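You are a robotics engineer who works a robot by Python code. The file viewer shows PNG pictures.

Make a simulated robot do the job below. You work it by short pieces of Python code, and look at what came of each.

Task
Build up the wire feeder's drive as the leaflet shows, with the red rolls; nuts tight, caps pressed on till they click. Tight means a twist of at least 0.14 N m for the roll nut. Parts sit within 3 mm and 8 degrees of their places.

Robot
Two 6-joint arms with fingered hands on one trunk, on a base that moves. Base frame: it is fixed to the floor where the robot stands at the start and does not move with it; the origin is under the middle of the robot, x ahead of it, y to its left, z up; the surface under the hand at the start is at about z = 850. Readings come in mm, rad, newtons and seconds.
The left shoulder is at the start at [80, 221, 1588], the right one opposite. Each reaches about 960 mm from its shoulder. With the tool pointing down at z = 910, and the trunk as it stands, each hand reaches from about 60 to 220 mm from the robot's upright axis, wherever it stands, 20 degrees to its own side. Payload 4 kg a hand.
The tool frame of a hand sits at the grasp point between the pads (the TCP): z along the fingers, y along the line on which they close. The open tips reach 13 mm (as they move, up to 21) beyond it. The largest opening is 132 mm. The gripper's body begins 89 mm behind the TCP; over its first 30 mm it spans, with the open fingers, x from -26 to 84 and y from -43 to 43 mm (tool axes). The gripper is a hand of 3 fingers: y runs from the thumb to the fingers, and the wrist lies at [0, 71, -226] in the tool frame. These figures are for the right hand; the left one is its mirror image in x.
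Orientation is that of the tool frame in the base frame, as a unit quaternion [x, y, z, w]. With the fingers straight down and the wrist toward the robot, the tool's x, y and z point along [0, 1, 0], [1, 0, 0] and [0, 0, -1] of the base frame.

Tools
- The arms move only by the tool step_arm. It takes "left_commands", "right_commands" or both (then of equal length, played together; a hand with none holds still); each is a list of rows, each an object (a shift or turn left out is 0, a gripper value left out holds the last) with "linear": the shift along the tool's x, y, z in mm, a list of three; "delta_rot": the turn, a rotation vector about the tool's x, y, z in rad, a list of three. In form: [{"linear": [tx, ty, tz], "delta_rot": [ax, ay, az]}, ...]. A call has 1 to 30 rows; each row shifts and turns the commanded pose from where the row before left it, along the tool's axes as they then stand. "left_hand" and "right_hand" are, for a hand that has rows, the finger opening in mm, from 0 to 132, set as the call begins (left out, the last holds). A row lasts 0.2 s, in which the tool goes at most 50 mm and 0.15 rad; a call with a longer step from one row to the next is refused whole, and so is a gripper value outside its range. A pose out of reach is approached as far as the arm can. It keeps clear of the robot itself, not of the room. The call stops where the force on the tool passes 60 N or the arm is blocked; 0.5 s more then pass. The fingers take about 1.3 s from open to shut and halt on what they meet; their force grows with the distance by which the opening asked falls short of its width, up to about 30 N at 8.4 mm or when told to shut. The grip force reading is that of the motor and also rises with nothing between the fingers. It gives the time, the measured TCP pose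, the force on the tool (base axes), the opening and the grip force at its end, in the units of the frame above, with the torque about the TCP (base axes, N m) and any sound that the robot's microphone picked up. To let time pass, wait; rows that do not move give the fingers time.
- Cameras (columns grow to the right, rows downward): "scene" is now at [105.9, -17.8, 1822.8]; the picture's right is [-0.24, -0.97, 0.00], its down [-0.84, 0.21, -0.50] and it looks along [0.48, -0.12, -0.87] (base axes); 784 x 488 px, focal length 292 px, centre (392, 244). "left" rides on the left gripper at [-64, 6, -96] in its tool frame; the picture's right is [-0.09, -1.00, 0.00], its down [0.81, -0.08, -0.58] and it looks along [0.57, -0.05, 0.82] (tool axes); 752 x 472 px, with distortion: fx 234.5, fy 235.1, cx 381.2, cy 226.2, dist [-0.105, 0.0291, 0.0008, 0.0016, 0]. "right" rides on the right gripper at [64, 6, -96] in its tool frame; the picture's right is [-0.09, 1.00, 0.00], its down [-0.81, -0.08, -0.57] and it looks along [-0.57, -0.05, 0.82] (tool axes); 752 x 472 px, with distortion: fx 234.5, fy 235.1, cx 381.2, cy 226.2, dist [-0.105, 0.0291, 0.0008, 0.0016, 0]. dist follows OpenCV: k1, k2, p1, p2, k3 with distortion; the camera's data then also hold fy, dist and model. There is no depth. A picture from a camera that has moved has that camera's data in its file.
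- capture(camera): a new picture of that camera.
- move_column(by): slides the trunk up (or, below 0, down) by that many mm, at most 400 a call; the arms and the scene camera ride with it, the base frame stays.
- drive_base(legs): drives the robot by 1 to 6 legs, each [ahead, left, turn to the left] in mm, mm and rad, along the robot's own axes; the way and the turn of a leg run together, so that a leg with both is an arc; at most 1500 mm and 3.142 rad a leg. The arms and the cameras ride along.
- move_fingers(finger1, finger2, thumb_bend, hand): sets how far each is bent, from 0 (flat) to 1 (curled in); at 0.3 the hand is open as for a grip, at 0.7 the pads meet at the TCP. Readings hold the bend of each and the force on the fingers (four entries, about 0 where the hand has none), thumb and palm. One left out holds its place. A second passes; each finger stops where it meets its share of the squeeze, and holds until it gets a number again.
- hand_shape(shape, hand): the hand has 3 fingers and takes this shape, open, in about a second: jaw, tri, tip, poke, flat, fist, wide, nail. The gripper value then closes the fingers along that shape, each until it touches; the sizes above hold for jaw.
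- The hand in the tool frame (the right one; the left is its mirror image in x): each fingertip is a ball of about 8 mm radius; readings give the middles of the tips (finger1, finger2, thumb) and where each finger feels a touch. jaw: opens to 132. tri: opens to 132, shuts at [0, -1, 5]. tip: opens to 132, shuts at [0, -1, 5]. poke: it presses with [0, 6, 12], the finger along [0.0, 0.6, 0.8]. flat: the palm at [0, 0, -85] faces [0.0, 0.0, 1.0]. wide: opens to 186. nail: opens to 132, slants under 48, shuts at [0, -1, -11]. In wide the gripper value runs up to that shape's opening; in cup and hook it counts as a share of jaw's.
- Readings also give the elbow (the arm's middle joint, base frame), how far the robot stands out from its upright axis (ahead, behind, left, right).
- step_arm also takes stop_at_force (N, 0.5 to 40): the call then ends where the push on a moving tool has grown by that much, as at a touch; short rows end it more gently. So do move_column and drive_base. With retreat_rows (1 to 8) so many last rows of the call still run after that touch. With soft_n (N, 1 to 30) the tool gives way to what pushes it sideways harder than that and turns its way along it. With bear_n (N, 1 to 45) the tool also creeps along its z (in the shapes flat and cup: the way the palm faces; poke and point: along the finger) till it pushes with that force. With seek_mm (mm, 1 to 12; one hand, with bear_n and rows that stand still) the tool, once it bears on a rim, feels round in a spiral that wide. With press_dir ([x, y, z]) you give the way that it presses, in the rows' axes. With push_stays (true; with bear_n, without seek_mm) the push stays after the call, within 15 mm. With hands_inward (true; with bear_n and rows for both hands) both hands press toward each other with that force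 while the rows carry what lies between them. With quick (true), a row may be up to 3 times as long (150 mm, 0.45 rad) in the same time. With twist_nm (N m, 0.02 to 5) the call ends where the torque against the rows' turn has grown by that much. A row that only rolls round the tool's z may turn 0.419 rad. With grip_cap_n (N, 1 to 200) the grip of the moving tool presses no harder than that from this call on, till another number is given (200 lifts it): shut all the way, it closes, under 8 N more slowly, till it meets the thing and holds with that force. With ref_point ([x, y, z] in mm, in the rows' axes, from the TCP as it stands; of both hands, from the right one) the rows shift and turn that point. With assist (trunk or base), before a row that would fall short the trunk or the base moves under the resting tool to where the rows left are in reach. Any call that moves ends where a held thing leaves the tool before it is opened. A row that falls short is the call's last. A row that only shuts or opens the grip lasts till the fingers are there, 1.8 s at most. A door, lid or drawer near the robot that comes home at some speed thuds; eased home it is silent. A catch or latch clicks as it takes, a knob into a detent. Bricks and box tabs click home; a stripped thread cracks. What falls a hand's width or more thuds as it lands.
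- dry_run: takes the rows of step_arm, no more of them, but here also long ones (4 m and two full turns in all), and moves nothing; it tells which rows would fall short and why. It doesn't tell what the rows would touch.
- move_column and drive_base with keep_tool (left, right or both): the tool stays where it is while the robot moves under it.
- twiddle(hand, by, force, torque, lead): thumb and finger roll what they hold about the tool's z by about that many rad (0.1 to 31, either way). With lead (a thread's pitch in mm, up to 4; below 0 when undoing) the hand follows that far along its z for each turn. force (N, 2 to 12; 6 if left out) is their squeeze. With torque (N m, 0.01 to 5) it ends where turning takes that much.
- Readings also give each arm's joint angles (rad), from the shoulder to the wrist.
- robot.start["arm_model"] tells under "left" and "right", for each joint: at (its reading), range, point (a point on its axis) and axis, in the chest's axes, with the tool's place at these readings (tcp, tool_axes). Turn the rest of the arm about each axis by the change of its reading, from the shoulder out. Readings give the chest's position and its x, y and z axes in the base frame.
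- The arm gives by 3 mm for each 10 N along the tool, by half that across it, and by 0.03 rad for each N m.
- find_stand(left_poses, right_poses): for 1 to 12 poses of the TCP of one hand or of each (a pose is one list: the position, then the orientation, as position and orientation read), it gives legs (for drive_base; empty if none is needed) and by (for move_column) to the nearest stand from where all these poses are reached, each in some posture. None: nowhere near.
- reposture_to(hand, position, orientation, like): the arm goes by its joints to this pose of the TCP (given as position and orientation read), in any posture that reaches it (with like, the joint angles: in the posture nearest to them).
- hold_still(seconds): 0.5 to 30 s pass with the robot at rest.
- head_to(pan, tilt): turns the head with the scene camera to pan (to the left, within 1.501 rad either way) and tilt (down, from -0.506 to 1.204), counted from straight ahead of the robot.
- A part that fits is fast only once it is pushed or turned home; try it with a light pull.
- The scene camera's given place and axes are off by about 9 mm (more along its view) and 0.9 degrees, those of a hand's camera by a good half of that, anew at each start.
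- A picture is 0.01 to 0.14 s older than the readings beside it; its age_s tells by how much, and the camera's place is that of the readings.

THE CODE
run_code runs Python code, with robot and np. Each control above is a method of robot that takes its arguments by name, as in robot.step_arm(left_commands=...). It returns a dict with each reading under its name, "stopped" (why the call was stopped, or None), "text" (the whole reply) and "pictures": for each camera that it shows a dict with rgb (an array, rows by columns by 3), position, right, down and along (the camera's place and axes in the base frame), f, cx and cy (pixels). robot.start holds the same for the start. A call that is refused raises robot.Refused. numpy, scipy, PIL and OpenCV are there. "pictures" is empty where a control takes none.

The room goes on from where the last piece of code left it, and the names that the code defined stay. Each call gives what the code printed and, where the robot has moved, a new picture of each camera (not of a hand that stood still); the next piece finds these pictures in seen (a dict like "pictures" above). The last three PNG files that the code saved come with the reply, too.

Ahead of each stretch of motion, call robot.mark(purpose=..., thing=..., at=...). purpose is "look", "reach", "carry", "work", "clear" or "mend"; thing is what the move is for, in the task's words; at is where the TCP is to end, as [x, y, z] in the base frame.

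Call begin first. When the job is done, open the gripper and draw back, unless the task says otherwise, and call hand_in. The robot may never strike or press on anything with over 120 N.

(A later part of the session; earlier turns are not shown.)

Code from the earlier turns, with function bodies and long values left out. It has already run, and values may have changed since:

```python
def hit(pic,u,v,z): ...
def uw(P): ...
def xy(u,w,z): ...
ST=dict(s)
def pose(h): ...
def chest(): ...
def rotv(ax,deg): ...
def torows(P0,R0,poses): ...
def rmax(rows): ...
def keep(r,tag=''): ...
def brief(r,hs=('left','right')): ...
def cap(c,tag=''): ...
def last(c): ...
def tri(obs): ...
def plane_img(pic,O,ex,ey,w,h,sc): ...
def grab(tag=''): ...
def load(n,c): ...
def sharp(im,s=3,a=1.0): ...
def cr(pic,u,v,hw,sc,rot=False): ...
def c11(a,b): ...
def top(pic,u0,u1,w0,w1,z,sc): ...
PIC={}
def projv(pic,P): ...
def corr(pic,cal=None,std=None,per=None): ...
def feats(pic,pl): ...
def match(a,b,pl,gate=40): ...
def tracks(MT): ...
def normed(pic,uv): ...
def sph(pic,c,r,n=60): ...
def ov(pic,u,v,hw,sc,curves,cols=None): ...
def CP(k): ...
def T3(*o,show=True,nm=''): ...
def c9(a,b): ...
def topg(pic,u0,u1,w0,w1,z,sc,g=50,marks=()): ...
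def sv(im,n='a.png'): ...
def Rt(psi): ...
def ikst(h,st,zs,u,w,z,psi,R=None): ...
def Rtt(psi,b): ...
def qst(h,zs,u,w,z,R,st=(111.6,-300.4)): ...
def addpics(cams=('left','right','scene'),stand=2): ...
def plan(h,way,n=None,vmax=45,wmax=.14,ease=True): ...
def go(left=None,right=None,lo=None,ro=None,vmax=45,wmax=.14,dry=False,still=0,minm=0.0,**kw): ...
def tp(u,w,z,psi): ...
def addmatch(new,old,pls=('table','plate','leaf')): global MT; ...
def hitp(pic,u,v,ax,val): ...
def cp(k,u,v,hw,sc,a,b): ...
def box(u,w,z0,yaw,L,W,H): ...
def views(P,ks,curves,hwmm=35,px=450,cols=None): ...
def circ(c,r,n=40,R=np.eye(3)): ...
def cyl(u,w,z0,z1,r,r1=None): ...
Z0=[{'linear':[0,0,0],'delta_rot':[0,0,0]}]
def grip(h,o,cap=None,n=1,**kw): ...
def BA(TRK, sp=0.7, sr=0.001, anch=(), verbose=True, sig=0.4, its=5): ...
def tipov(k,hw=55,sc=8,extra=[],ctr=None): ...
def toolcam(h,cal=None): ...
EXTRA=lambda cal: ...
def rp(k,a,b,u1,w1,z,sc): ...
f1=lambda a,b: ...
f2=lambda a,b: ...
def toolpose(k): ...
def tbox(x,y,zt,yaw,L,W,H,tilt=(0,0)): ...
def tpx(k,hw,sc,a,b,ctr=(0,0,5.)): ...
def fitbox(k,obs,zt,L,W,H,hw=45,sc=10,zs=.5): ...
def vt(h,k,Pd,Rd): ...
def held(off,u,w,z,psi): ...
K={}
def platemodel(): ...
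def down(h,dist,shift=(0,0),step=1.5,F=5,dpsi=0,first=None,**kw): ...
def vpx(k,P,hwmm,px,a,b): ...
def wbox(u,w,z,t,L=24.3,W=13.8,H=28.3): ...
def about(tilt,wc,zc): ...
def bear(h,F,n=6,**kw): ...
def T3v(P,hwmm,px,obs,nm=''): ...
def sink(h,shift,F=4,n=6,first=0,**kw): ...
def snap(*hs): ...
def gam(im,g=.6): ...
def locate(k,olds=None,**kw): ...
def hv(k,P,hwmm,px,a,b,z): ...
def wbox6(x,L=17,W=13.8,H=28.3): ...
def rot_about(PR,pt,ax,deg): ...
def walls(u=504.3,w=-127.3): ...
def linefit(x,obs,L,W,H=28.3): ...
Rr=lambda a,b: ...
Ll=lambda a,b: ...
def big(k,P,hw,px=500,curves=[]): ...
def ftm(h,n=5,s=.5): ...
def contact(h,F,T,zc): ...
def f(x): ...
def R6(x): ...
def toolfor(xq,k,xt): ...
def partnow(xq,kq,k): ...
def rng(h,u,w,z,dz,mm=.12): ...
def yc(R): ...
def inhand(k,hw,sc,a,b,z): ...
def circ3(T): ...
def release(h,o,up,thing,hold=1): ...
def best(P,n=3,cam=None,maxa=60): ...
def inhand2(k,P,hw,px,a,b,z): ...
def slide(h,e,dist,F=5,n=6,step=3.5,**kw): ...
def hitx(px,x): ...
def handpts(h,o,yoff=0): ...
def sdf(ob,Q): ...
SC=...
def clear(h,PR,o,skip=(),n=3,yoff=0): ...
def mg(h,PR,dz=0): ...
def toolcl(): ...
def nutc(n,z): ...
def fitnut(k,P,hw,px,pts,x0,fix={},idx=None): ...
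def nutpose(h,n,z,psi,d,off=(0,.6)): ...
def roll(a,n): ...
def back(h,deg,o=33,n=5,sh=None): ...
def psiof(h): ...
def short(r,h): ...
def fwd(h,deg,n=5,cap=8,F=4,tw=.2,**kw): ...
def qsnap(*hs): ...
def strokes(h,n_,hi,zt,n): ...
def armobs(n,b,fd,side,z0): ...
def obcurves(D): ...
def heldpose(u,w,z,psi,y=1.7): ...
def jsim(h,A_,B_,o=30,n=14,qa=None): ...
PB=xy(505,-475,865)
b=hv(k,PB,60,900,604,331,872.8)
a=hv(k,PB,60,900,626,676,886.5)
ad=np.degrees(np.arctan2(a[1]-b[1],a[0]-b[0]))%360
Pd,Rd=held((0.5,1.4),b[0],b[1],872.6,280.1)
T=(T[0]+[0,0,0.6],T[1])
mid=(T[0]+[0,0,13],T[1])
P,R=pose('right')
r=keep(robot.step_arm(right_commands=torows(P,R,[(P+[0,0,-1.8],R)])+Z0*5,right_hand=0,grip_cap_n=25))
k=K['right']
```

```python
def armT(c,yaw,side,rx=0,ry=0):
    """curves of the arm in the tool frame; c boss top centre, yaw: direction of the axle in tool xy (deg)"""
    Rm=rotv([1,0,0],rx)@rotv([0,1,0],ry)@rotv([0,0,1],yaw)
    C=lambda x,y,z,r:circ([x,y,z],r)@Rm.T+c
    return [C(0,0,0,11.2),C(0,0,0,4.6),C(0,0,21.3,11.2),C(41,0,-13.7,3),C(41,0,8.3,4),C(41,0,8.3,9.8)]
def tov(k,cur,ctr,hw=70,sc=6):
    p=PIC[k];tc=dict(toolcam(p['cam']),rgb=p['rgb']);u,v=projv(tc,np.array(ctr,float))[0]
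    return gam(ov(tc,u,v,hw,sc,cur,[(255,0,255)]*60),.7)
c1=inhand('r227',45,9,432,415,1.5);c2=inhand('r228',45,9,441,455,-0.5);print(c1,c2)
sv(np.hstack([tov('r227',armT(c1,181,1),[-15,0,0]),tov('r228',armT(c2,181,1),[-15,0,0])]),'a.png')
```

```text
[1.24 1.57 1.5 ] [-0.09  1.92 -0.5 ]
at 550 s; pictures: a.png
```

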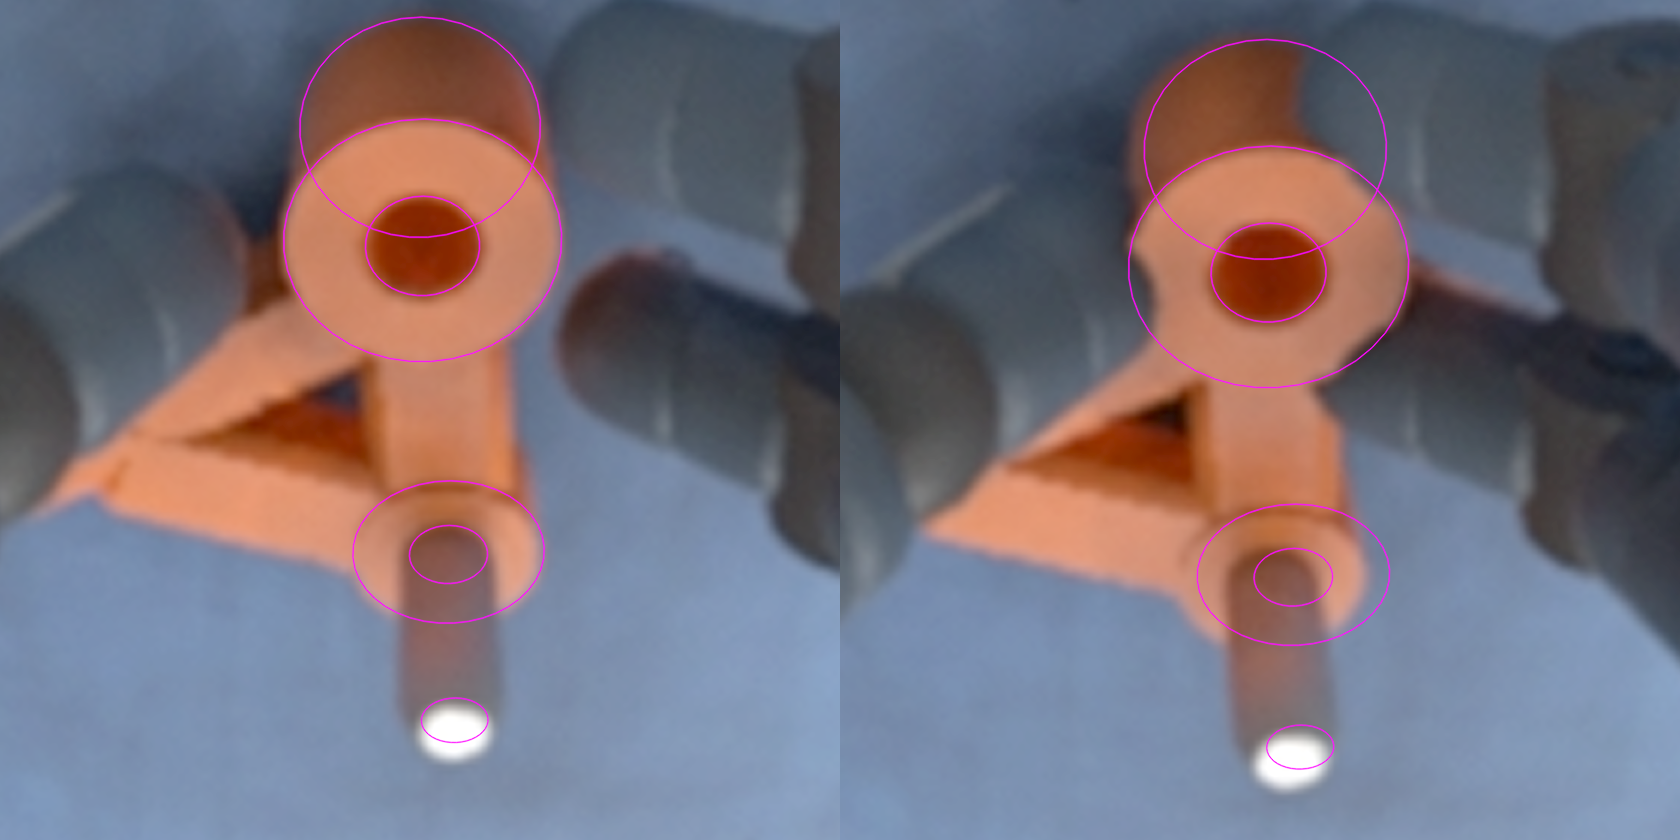

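```python
for k_ in list(SC):
    if k_[0]=='B':del SC[k_]
def armplace(c,yaw,rx,ry,u,w,ztop,ad):
    """tool pose that stands the held arm upright with boss top centre at (u,w,ztop), axle direction ad"""
    Rm=rotv([1,0,0],rx)@rotv([0,1,0],ry)@rotv([0,0,1],yaw)   # part in tool
    Rw=Rt(ad-90)                                             # part x -> ad, z down
    R=Rw@Rm.T;return xy(u,w,ztop)-R@np.array(c),R
sv(tov('r228',armT(c2,183.3,1,3.6,0),[-15,0,0]),'a.png')
H=armplace(c2,183.3,3.6,0,561.5,-105.4,978.5,154.5);print(uw(H[0]),uw(H[1][:,2]),uw(H[1][:,0]))
S_=armplace(c2,183.3,3.6,0,561.5,-105.4,943.6,154.5)
print(clear('right',S_,14,skip=('pivL',),n=4),clear('right',S_,20,skip=('pivL',),n=4))
P,R=pose('right')
way=[(P+[0,0,45],R),tp(545,-440,985,258),tp(566,-170,998,250),(H[0]+[0,0,14],H[1]),H]
go(right=way,dry=True)
```

```text
[ 562.3  -103.69  977.88] [-0.02 -0.06 -1.  ] [ 0.93 -0.38  0.  ]
[(4.4, 'Rboss'), (6.3, 'pivR'), (8.1, 'plate'), (15.5, 'Rst1')] [(2.0, 'Rboss'), (4.0, 'pivR'), (7.9, 'plate'), (13.2, 'Rst1')]
right n 13 margins [0.25 0.2  0.24 0.3  0.36 0.44 0.52 0.59 0.66 0.73 0.7  0.61 0.62] q7 2.38
every row is in reach
right fingertips at the last pose, as now bent (base frame): [[582.0, 9.0, 973.0], [558.0, 14.0, 974.0], [574.0, 38.0, 973.0]]
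at 550 s; pictures: scene, a.png
```

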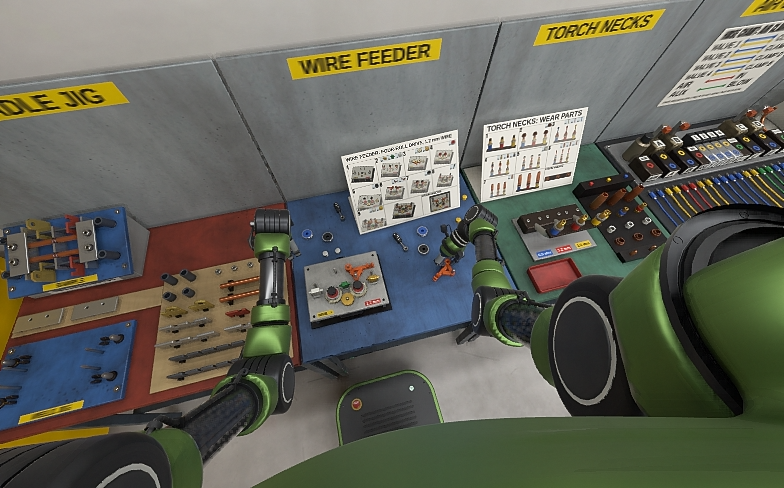

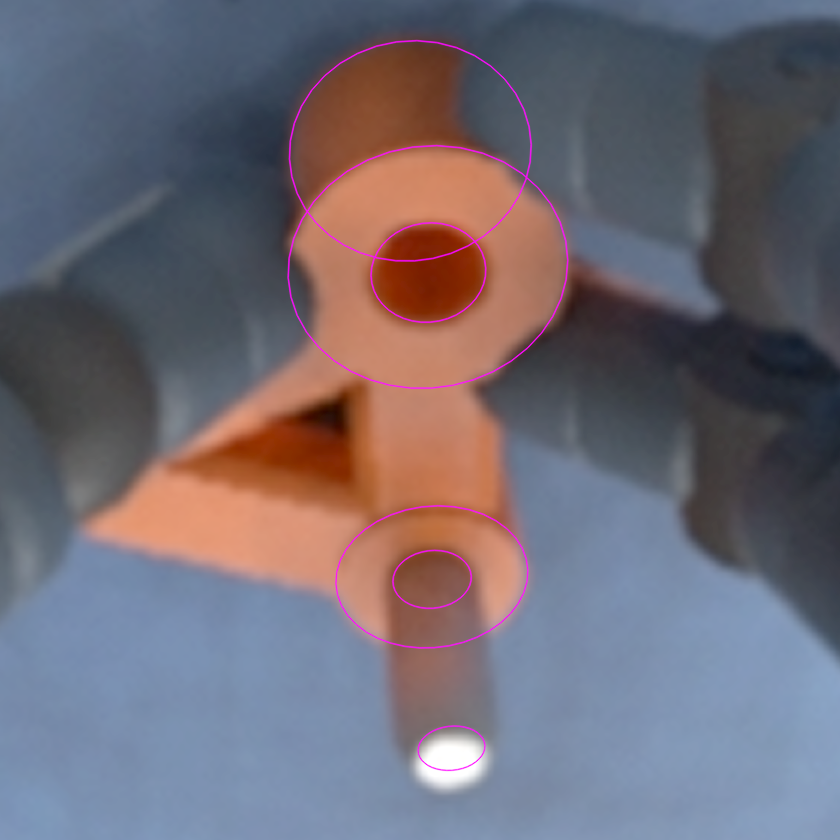

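```python
robot.mark(purpose='carry',thing='left orange pressure arm',at=S_[0].tolist())
r=go(right=way,vmax=38,wmax=.11,still=1)
snap('right');k=K['right'];Pv,Rv=toolpose(k)
sv(tov(k,armT(c2,183.3,1,3.6,0),[-15,0,0]),'a.png');print(r['right_fingertips'],r.get('right_touch'))
```

```text
stopped: None | t 553.9 | chest [76.0, -156.5, 1577.2]
right [571.2  25.  975.9] uw [ 562.54 -102.17  975.9 ] psi -99.6 tilt 3.7 F [-0.4, -0.4, -1.8] T [-0.03, 0.0, 0.01] open 14.0 grip 25.3
  > right joints allow a turn about the tool's z of: [0.349, -2.094]
r229 n 9 med 0.12 corr [0.12 0.52 0.59] sd [0.68 0.57 0.64] | tool [ 562.66 -101.91  976.88] psi 247.5 z-axis [-1.21 -3.44]
[[12.2, 12.8, 4.2], [-11.8, 11.2, 4.1], [-0.6, -14.2, 2.6]] [[8.3, 9.0, 3.4], [-8.6, 8.1, 5.6], [-0.2, -7.6, 3.1]]
at 554 s; pictures: scene, right, a.png
```

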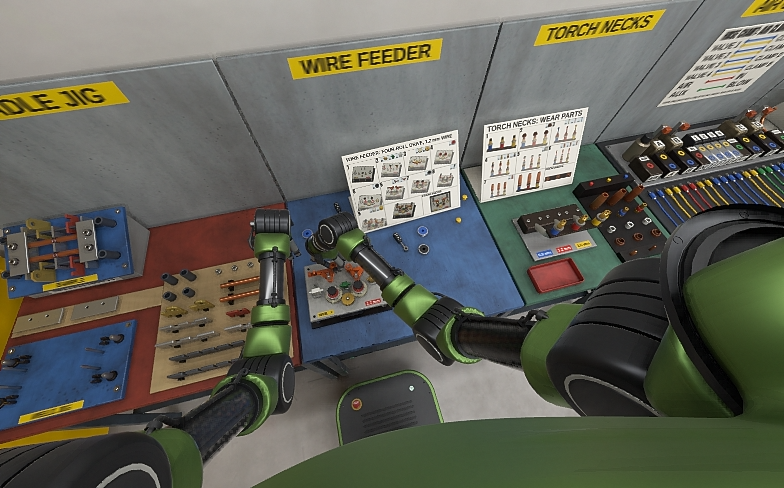

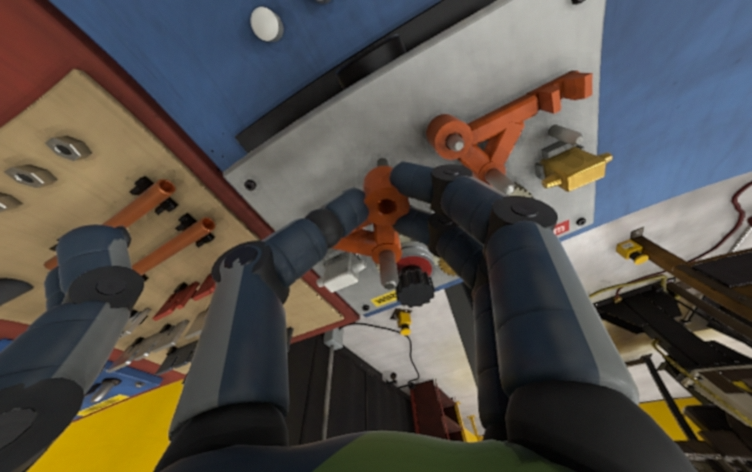

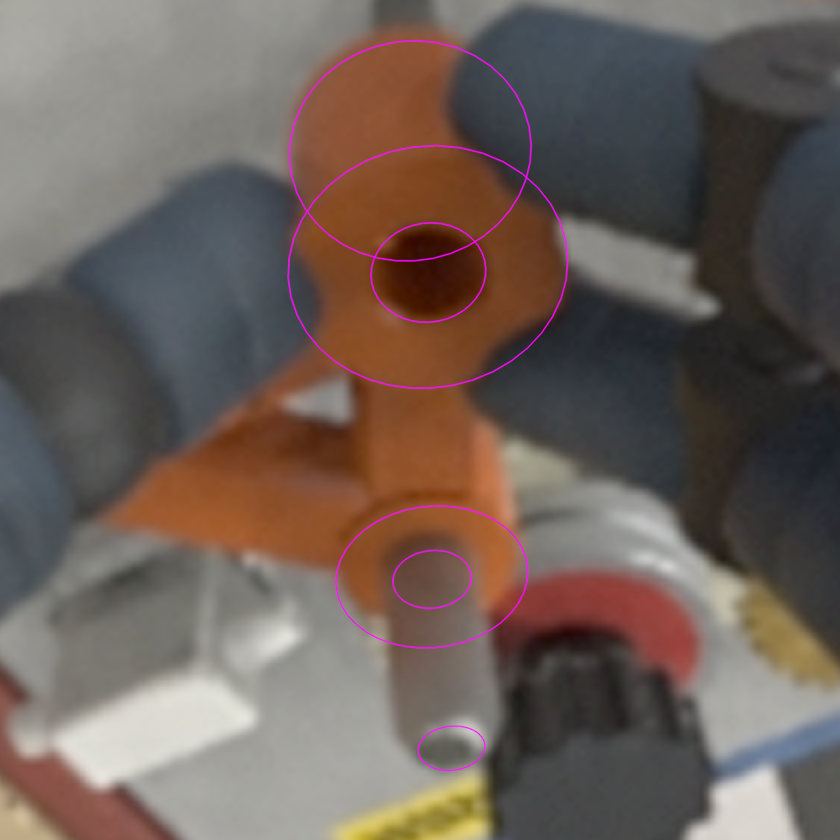

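```python
c3=inhand(k,45,9,*[0,0],0) if False else None
def tpx2(k,ctr,hw,sc,a,b):
    tc=toolcam(PIC[k]['cam']);u,v=projv(tc,np.array(ctr,float))[0];return np.array([u-hw+a/sc,v-hw+b/sc])
c3=hit(toolcam('right'),*tpx2(k,[-15,0,0],70,6,431,273),-0.3);print(c3)
sv(np.hstack([tov(k,armT(c3,183.3,1,3.8,3.5),[-15,0,0]),tov(k,armT(c3,183.3,1,3.8,-3.5),[-15,0,0])]),'a.png')
cur=cyl(561.5,-150,943.5,951.2,3)+cyl(561.5,-105.4,922.3,951.2,4)+cyl(527.8,-218.8,922.3,943.5,3)+obcurves({k_:v for k_,v in SC.items() if k_[0]=='R' or k_=='plate'})
sv(big(k,xy(565,-135,935),75,1100,cur),'b.png')
```

```text
[-0.22  2.15 -0.3 ]
at 554 s; pictures: a.png, b.png
```

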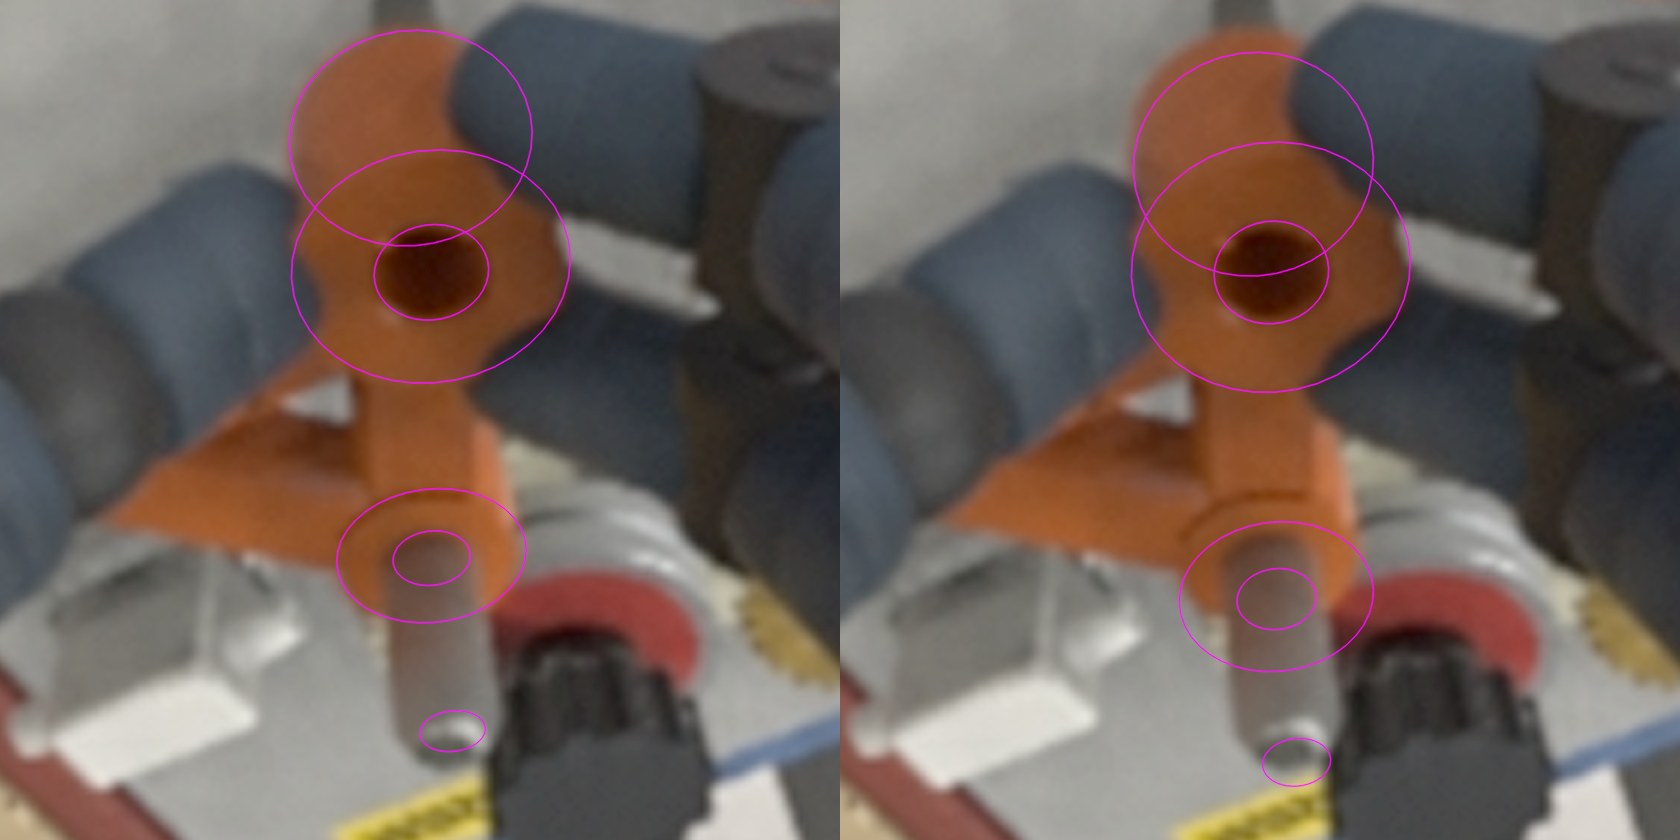

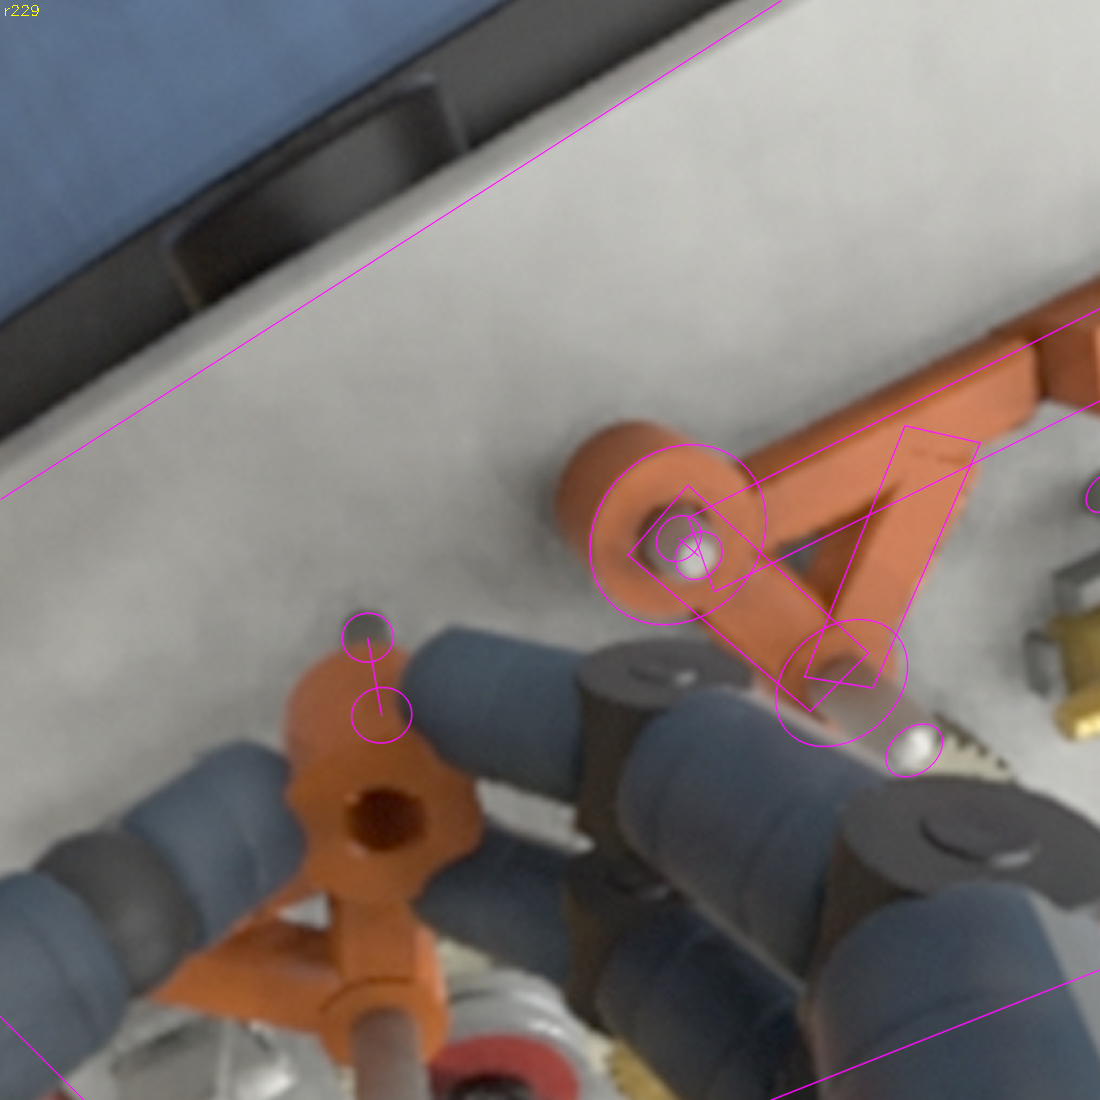

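```python
def partw(k,c,yaw,rx,ry,p):
    Pv,Rv=toolpose(k);Rm=rotv([1,0,0],rx)@rotv([0,1,0],ry)@rotv([0,0,1],yaw);return uw(Pv+Rv@(np.array(c)+Rm@np.array(p,float)))
cB=np.array([0.0,2.1,-0.1]);AB=(cB,183.3,3.8,3.4)
print(partw(k,*AB,[0,0,21.3]),partw(k,*AB,[0,0,0]))
Hd=armplace(*AB,561.5,-105.4,975.2,154.5)
T=vt('right',k,*Hd);print(uw(T[0]),uw(pose('right')[0]),mg('right',T))
r=go(right=[T],still=1)
snap('right');k=K['right']
print(partw(k,*AB,[0,0,21.3]),partw(k,*AB,[0,0,0]))
sv(tov(k,armT(cB,183.3,1,3.8,3.4),[-15,0,0]),'a.png')
sv(big(k,xy(565,-135,935),75,1100,cur),'b.png')
```

```text
[ 563.11 -104.3   955.86] [ 561.86 -103.84  977.12]
[ 562.16 -103.72  973.98] [ 562.54 -102.17  975.9 ] 0.64
stopped: None | t 554.8 | chest [76.3, -156.7, 1577.2]
right [570.4  22.1 974.6] uw [ 561.12 -104.82  974.6 ] psi -98.8 tilt 4.9 F [-0.5, -0.8, 0.0] T [0.01, -0.05, 0.0] open 14.0 grip 24.8
  > right joints allow a turn about the tool's z of: [0.524, -1.92]
r230 few matches 0
[ 561.27 -106.01  954.7 ] [ 561.23 -106.03  976.  ]
at 555 s; pictures: scene, right, a.png, b.png
```

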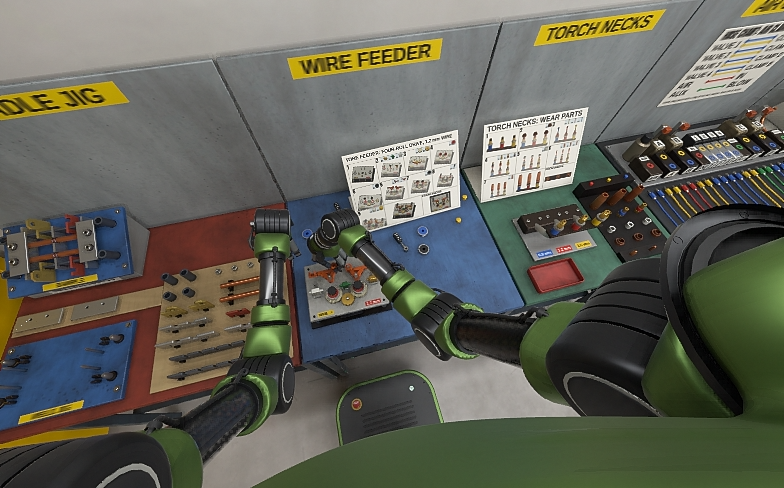

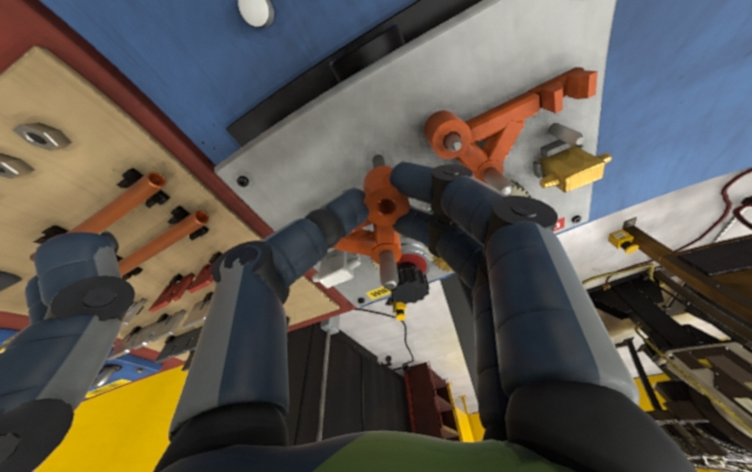

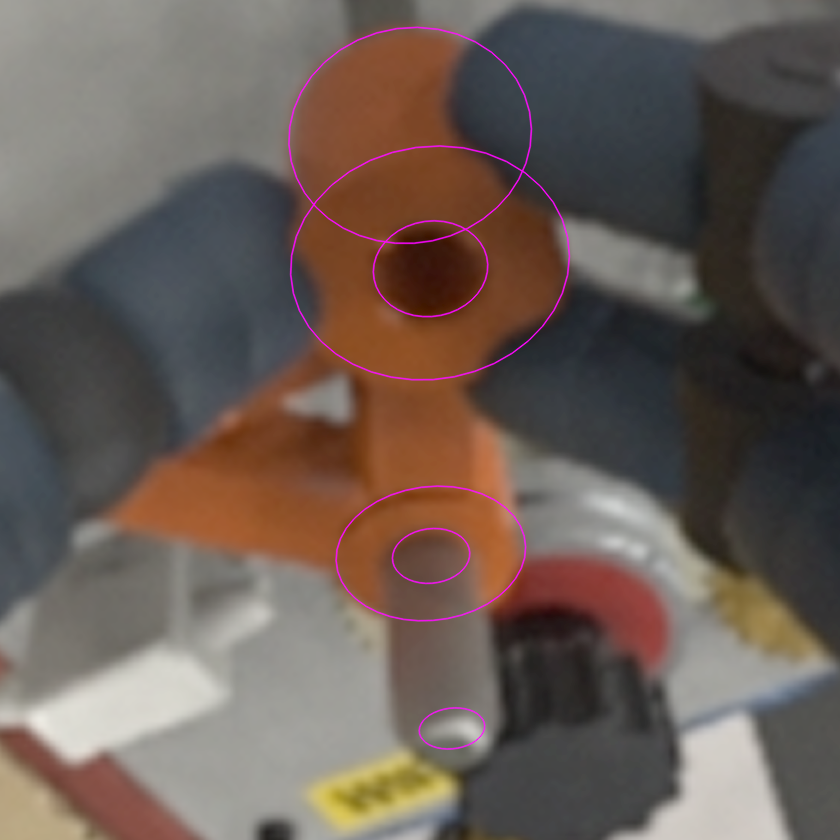

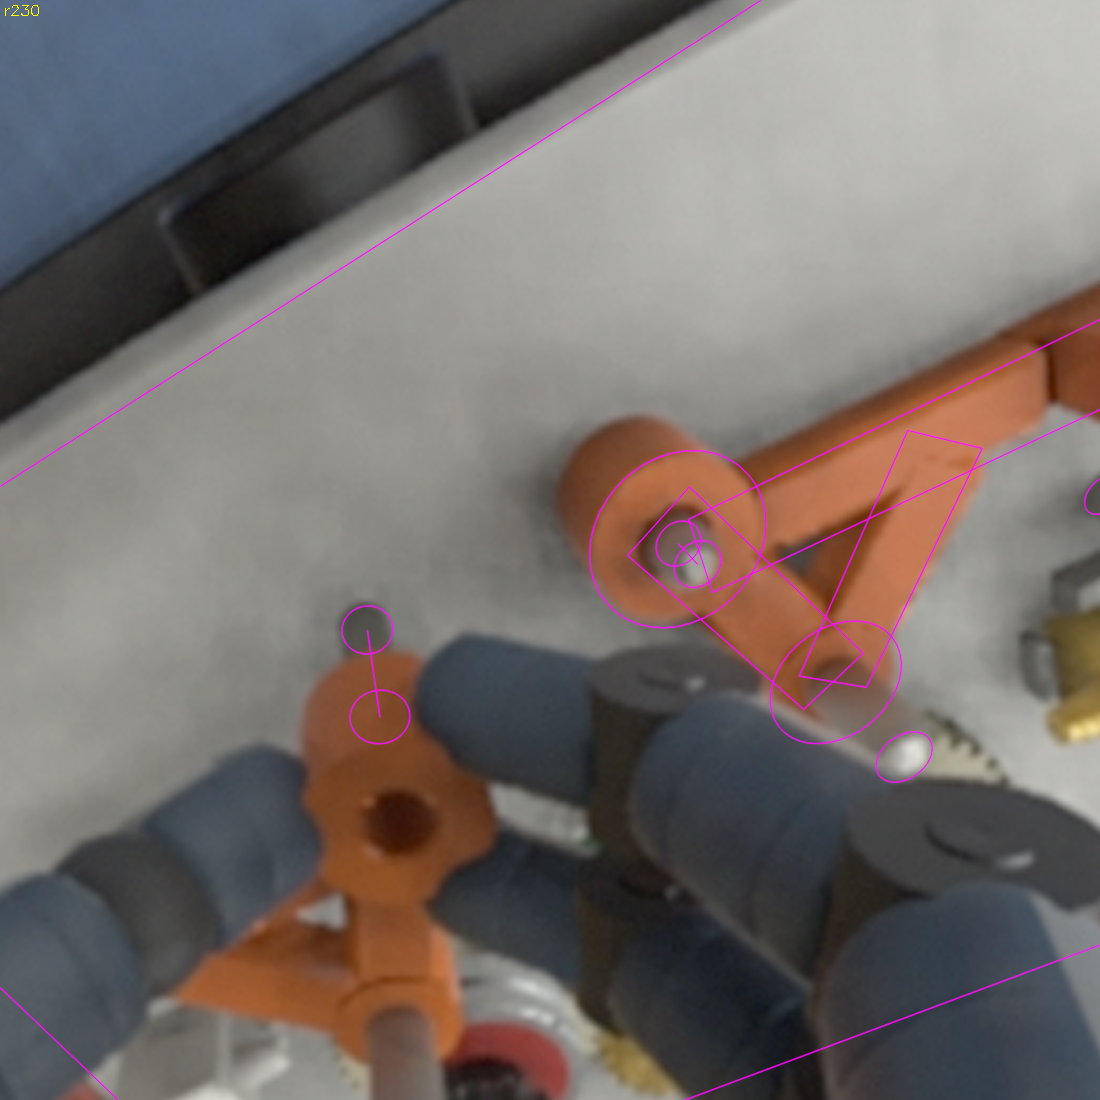

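```python
P,R=pose('right');pd=(R.T@np.array([0,0,-1.])).tolist()
r=slide('right',(0.5,0.6),16,F=5,n=6,step=1.5,press_dir=pd)
snap('right');k=K['right']
print(partw(k,*AB,[0,0,21.3]),partw(k,*AB,[0,0,0]))
sv(tov(k,armT(cB,183.3,1,3.8,3.4),[-15,0,0]),'a.png')
```

```text
stopped: None | t 558.7 | chest [75.7, -157.0, 1577.2]
right [572.   23.6 940.2] uw [ 563.01 -103.71  940.2 ] psi -98.8 tilt 5.0 F [1.3, 0.7, 3.7] T [-0.04, 0.02, 0.01] open 14.7 grip 24.8
  > right joints allow a turn about the tool's z of: [0.524, -1.396]
  sank 34.39999999999998 ff [15.4, 16.4, 0.1, 0.0, 24.5, 0.0]
r231 n 40 med 0.11 corr [ 1.15 -0.66 -0.01] sd [0.19 0.26 0.8 ] | tool [ 562.84 -102.86  938.93] psi 248.4 z-axis [-4.46 -2.35]
[ 562.11 -104.84  917.87] [ 562.07 -104.81  939.17]
at 559 s; pictures: scene, right, a.png
```

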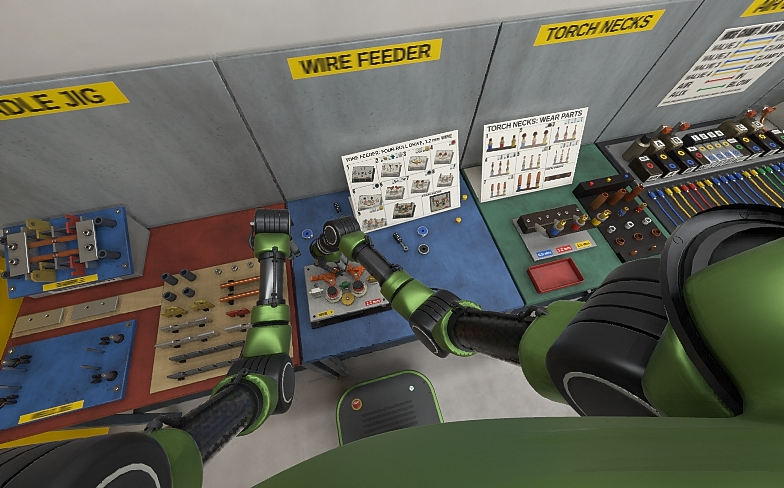

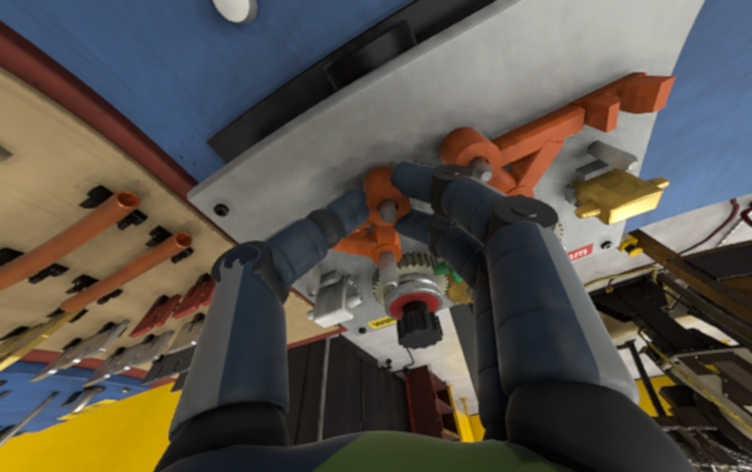

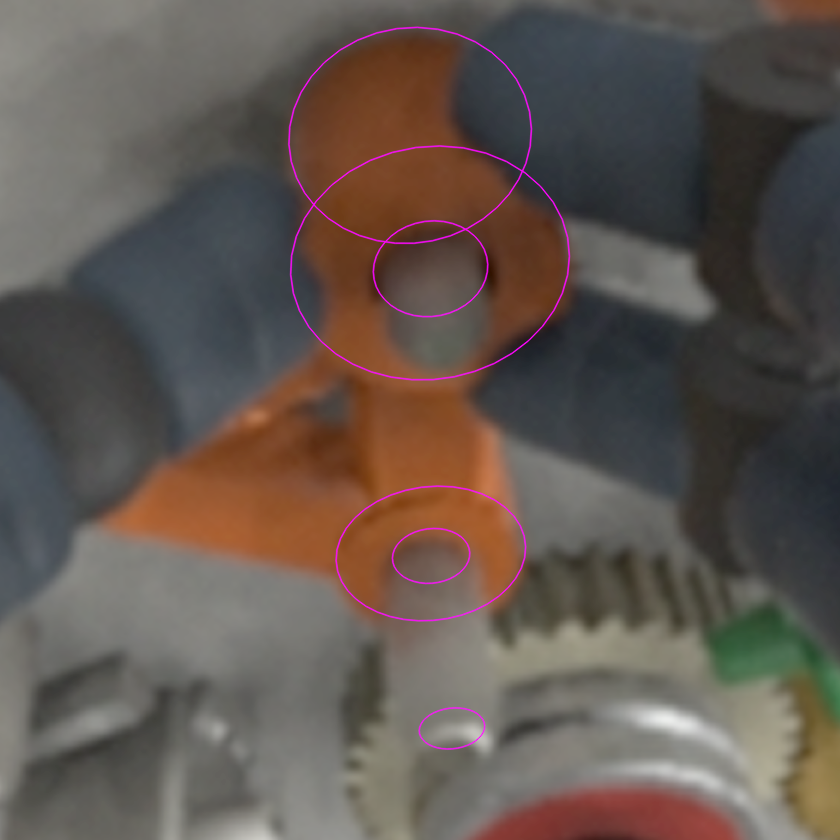

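```python
SC.update(armobs('L',(561.5,-105.4),96,1,922.3))
print({k_:SC[k_] for k_ in SC if k_.startswith('sock') or k_.startswith('nut')})
for nm,(u,w) in dict(axR=(524.4,-167.4),axL=(524.4,-88)).items():
    for h in ('right','left'):
        print(nm,h)
        for psi in range(225,305,10):
            T=held((0,yc(20)),u,w,949.3,psi)
            print('  ',psi,mg(h,T),mg(h,T,-140),clear(h,T,36,n=2,skip=('Rst1','Rst2','Lst1','Lst2','Rab','Lab','Rbar','Lbar','gearL','gearR')),clear(h,T,44,n=2,skip=('Rst1','Rst2','Lst1','Lst2','Rab','Lab','Rbar','Lbar','gearL','gearR')))
for dz in (0,-80,-140,-200,-280):
    print('dz',dz)
    for nm,(u,w,z) in dict(blackL=(740,-93,865),blackR=(602,-428,865),tensL=(830,-158,865),tensR=(640,-359,865),capW1=(673,-75,865),capW2=(673,-121,865),yelA=(693,-598,865),yelB=(791,-662,865),axRh=(524.4,-167.4,980),axLh=(524.4,-88,980),tpRh=(560,-219,965),tpLh=(560,-36,965),pivh=(561.5,-128,970)).items():
        print('  ',nm,'R',rng('right',u,w,z,dz,.08),'| L',rng('left',u,w,z,dz,.08))
```

```text
{'sockL': ('b', 504.4, -36.2, 922.3, 950.6, 90, 25, 14), 'sockLt': ('b', 504.4, -36.2, 939.5, 947.5, 90, 44, 7), 'sockLw': ('b', 504.4, -36.2, 922.3, 928.6, 90, 31, 20), 'sockM': ('b', 504.2, -127.7, 922.3, 950.6, 90, 18, 14), 'sockMt': ('b', 504.2, -127.7, 939.5, 947.5, 90, 37, 7), 'sockMw': ('b', 504.2, -127.7, 922.3, 928.6, 90, 24, 20), 'sockR': ('b', 504.0, -219.1, 922.3, 950.6, 90, 25, 14), 'sockRt': ('b', 504.0, -219.1, 939.5, 947.5, 90, 44, 7), 'sockRw': ('b', 504.0, -219.1, 922.3, 928.6, 90, 31, 20), 'nutL': ('c', 483.8, -88.4, 947, 970, 14), 'nutR': ('c', 483.5, -167.4, 947, 970, 14)}
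axR right
   225 0.28 0.17 [(-10.0, 'redR'), (-5.0, 'nutR')] [(-10.4, 'redR'), (-4.9, 'nutR')]
   235 0.51 0.36 [(-6.2, 'redR'), (-0.2, 'nutR')] [(-5.8, 'redR'), (-2.3, 'sockR')]
   245 0.72 0.53 [(-1.9, 'redR'), (1.1, 'sockRt')] [(-1.7, 'sockRt'), (-0.6, 'redR')]
   255 0.82 0.48 [(-1.8, 'sockRt'), (2.7, 'redR')] [(-4.4, 'sockRt'), (0.6, 'sockR')]
   265 0.72 0.39 [(-3.3, 'sockRt'), (1.1, 'sockR')] [(-5.4, 'sockRt'), (-1.8, 'sockR')]
   275 0.61 0.29 [(-0.1, 'sockRt'), (0.8, 'sockR')] [(-1.6, 'sockR'), (-0.3, 'sockRt')]
   285 0.5 0.2 [(-2.5, 'sockM'), (1.5, 'sockMt')] [(-3.7, 'sockM'), (0.5, 'sockMt')]
   295 0.4 0.1 [(-4.8, 'sockM'), (-3.1, 'sockMt')] [(-7.6, 'sockM'), (-4.8, 'sockMt')]
axR left
   225 0.54 0.23 [(-10.0, 'redR'), (-5.0, 'nutR')] [(-10.4, 'redR'), (-4.9, 'nutR')]
   235 0.44 0.13 [(-6.2, 'redR'), (-0.2, 'nutR')] [(-5.8, 'redR'), (-2.3, 'sockR')]
   245 0.34 0.03 [(-1.9, 'redR'), (1.1, 'sockRt')] [(-1.7, 'sockRt'), (-0.6, 'redR')]
   255 0.24 -0.07 [(-1.8, 'sockRt'), (2.7, 'redR')] [(-4.4, 'sockRt'), (0.6, 'sockR')]
   265 0.16 -0.16 [(-3.3, 'sockRt'), (1.1, 'sockR')] [(-5.4, 'sockRt'), (-1.8, 'sockR')]
   275 0.08 -0.25 [(-0.1, 'sockRt'), (0.8, 'sockR')] [(-1.6, 'sockR'), (-0.3, 'sockRt')]
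   285 0.02 -0.33 [(-2.5, 'sockM'), (1.5, 'sockMt')] [(-3.7, 'sockM'), (0.5, 'sockMt')]
   295 -0.04 -0.41 [(-4.8, 'sockM'), (-3.1, 'sockMt')] [(-7.6, 'sockM'), (-4.8, 'sockMt')]
axL right
   225 0.09 0.03 [(-10.1, 'redL'), (-5.5, 'nutL')] [(-10.4, 'redL'), (-7.7, 'sockM')]
   235 0.34 0.22 [(-6.4, 'redL'), (-1.9, 'sockM')] [(-5.9, 'redL'), (-3.7, 'sockM')]
   245 0.57 0.4 [(-5.2, 'sockMt'), (-2.0, 'redL')] [(-7.6, 'sockMt'), (-2.9, 'sockM')]
   255 0.77 0.57 [(-7.6, 'sockMt'), (-3.1, 'sockM')] [(-9.7, 'sockMt'), (-5.6, 'sockM')]
   265 0.83 0.5 [(-5.4, 'sockMt'), (-4.7, 'sockM')] [(-7.7, 'sockM'), (-5.7, 'sockMt')]
   275 0.73 0.41 [(-4.0, 'sockM'), (-0.9, 'sockMt')] [(-4.0, 'sockM'), (-0.5, 'sockMt')]
   285 0.63 0.32 [(0.1, 'Lboss'), (0.9, 'sockM')] [(-1.8, 'sockL'), (-0.0, 'Lboss')]
   295 0.53 0.22 [(-3.0, 'Lboss'), (-2.5, 'sockLt')] [(-4.9, 'sockLt'), (-4.4, 'Lboss')]
axL left
   225 0.62 0.3 [(-10.1, 'redL'), (-5.5, 'nutL')] [(-10.4, 'redL'), (-7.7, 'sockM')]
   235 0.51 0.2 [(-6.4, 'redL'), (-1.9, 'sockM')] [(-5.9, 'redL'), (-3.7, 'sockM')]
   245 0.4 0.1 [(-5.2, 'sockMt'), (-2.0, 'redL')] [(-7.6, 'sockMt'), (-2.9, 'sockM')]
   255 0.3 -0.0 [(-7.6, 'sockMt'), (-3.1, 'sockM')] [(-9.7, 'sockMt'), (-5.6, 'sockM')]
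   265 0.2 -0.1 [(-5.4, 'sockMt'), (-4.7, 'sockM')] [(-7.7, 'sockM'), (-5.7, 'sockMt')]
   275 0.11 -0.2 [(-4.0, 'sockM'), (-0.9, 'sockMt')] [(-4.0, 'sockM'), (-0.5, 'sockMt')]
   285 0.04 -0.29 [(0.1, 'Lboss'), (0.9, 'sockM')] [(-1.8, 'sockL'), (-0.0, 'Lboss')]
   295 -0.03 -0.38 [(-3.0, 'Lboss'), (-2.5, 'sockLt')] [(-4.9, 'sockLt'), (-4.4, 'Lboss')]
dz 0
   blackL R - | L -
   blackR R 60-165,185-295 | L -
   tensL R - | L -
   tensR R 95-175,190-270 | L -
   capW1 R - | L 120-160,175-215
   capW2 R - | L 130-155,170-200
   yelA R - | L -
   yelB R - | L -
   axRh R 95-195,220-305 | L 60-140,165-265
   axLh R 95-205,230-305 | L 60-150,175-270
   tpRh R 85-190,210-305 | L 60-140,160-285
   tpLh R 100-210,230-305 | L 60-160,180-285
   pivh R 80-200,220-305 | L 60-145,170-275
dz -80
   blackL R - | L 125-160,175-210
   blackR R 60-165,185-305 | L -
   tensL R - | L -
   tensR R 60-175,195-305 | L -
   capW1 R 165-200,220-255 | L 65-155,180-270
   capW2 R 140-195,215-270 | L 70-155,175-255
   yelA R 90-150,170-230 | L -
   yelB R - | L -
   axRh R 115-195,220-300 | L 60-140,165-245
   axLh R 120-205,230-305 | L 70-150,175-250
   tpRh R 105-190,215-295 | L 60-135,160-250
   tpLh R 105-205,230-305 | L 75-155,180-265
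   pivh R 110-200,225-305 | L 60-145,170-255
dz -140
   blackL R 180-195,215-230 | L 90-155,180-240
   blackR R 70-165,185-285 | L 100-125,145-170
   tensL R - | L -
   tensR R 70-170,195-300 | L 90-130,150-195
   capW1 R 135-200,220-285 | L 60-155,180-305
   capW2 R 110-195,215-300 | L 60-150,175-290
   yelA R 60-150,170-260 | L -
   yelB R - | L -
   axRh R 130-195,225-290 | L 70-140,165-230
   axLh R 130-200,230-300 | L 85-145,175-240
   tpRh R 115-185,215-285 | L 60-135,165-240
   tpLh R 120-205,230-305 | L 85-155,185-250
   pivh R 125-195,225-300 | L 75-145,170-240
dz -200
   blackL R 145-195,215-265 | L 70-155,180-265
   blackR R 80-160,190-270 | L 70-125,145-200
   tensL R - | L -
   tensR R 85-170,195-280 | L 65-130,155-220
   capW1 R 110-195,220-305 | L 60-155,180-275
   capW2 R 85-195,220-305 | L 60-150,175-275
   yelA R 60-150,175-285 | L -
   yelB R 145-150,170-170 | L -
   axRh R 140-190,225-275 | L 85-135,170-220
   axLh R 145-200,230-290 | L 100-145,180-225
   tpRh R 130-185,215-275 | L 70-135,165-225
   tpLh R 135-205,235-305 | L 100-155,185-240
   pivh R 135-195,225-285 | L 85-140,175-230
dz -280
   blackL R 120-195,220-290 | L 60-155,180-280
   blackR R 100-160,190-255 | L 60-125,150-225
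   tensL R 170-185,210-225 | L 130-155,175-195
   tensR R 100-170,200-265 | L 60-130,155-245
   capW1 R 95-195,225-305 | L 80-155,180-255
   capW2 R 105-190,220-305 | L 70-150,175-255
   yelA R 60-145,175-260 | L -
   yelB R 105-145,170-210 | L -
   axRh R 165-190,230-250 | L 110-135,170-195
   axLh R 165-200,235-270 | L 125-140,180-195
   tpRh R 150-180,220-250 | L 90-130,165-210
   tpLh R 150-200,235-290 | L 120-150,190-215
   pivh R 150-190,230-270 | L 105-140,175-210
at 559 s; pictures: none, as the robot has not moved
```

```python
print(ST['stands out'],ST['robot x, y, heading'],ST['trunk travel left (down, up)'])
Pt=xy(645,-357,860);print(best(Pt,10))
sv(np.vstack([gam(views(Pt,['r219','r217','r223'],[],55,600),.7),gam(views(Pt,['r224','r104','r102'],[],55,600),.7)]),'a.png')
Pl=xy(840,-155,860);bl=best(Pl,10);print(bl)
sv(np.vstack([gam(views(Pl,[x[1] for x in bl[:3]],[],55,600),.7),gam(views(Pl,[x[1] for x in bl[3:6]],[],55,600),.7)]),'b.png')
```

```text
[673.0, 290.0, 302.0, 317.0] [72.3, -155.6, 0.231] [-831.0, 9.0]
[(141, 'r160', 189, 151), (146, 'r104', 281, 215), (159, 'r102', 288, 207), (172, 'r159', 228, 133), (193, 'l175', 252, 322), (197, 'r101', 307, 177), (222, 'l174', 271, 275), (232, 'r218', 82, 221), (232, 'r219', 81, 222), (250, 'r217', 131, 198)]
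[(151, 'l180', 506, 260), (152, 'l179', 508, 261), (195, 'l178', 479, 213), (198, 'l166', 294, 341), (198, 'l167', 296, 341), (213, 'l175', 720, 232), (235, 'l174', 624, 195), (238, 'r186', 283, 331), (240, 'l165', 344, 286), (282, 'r183', 301, 268)]
at 559 s; pictures: a.png, b.png
```

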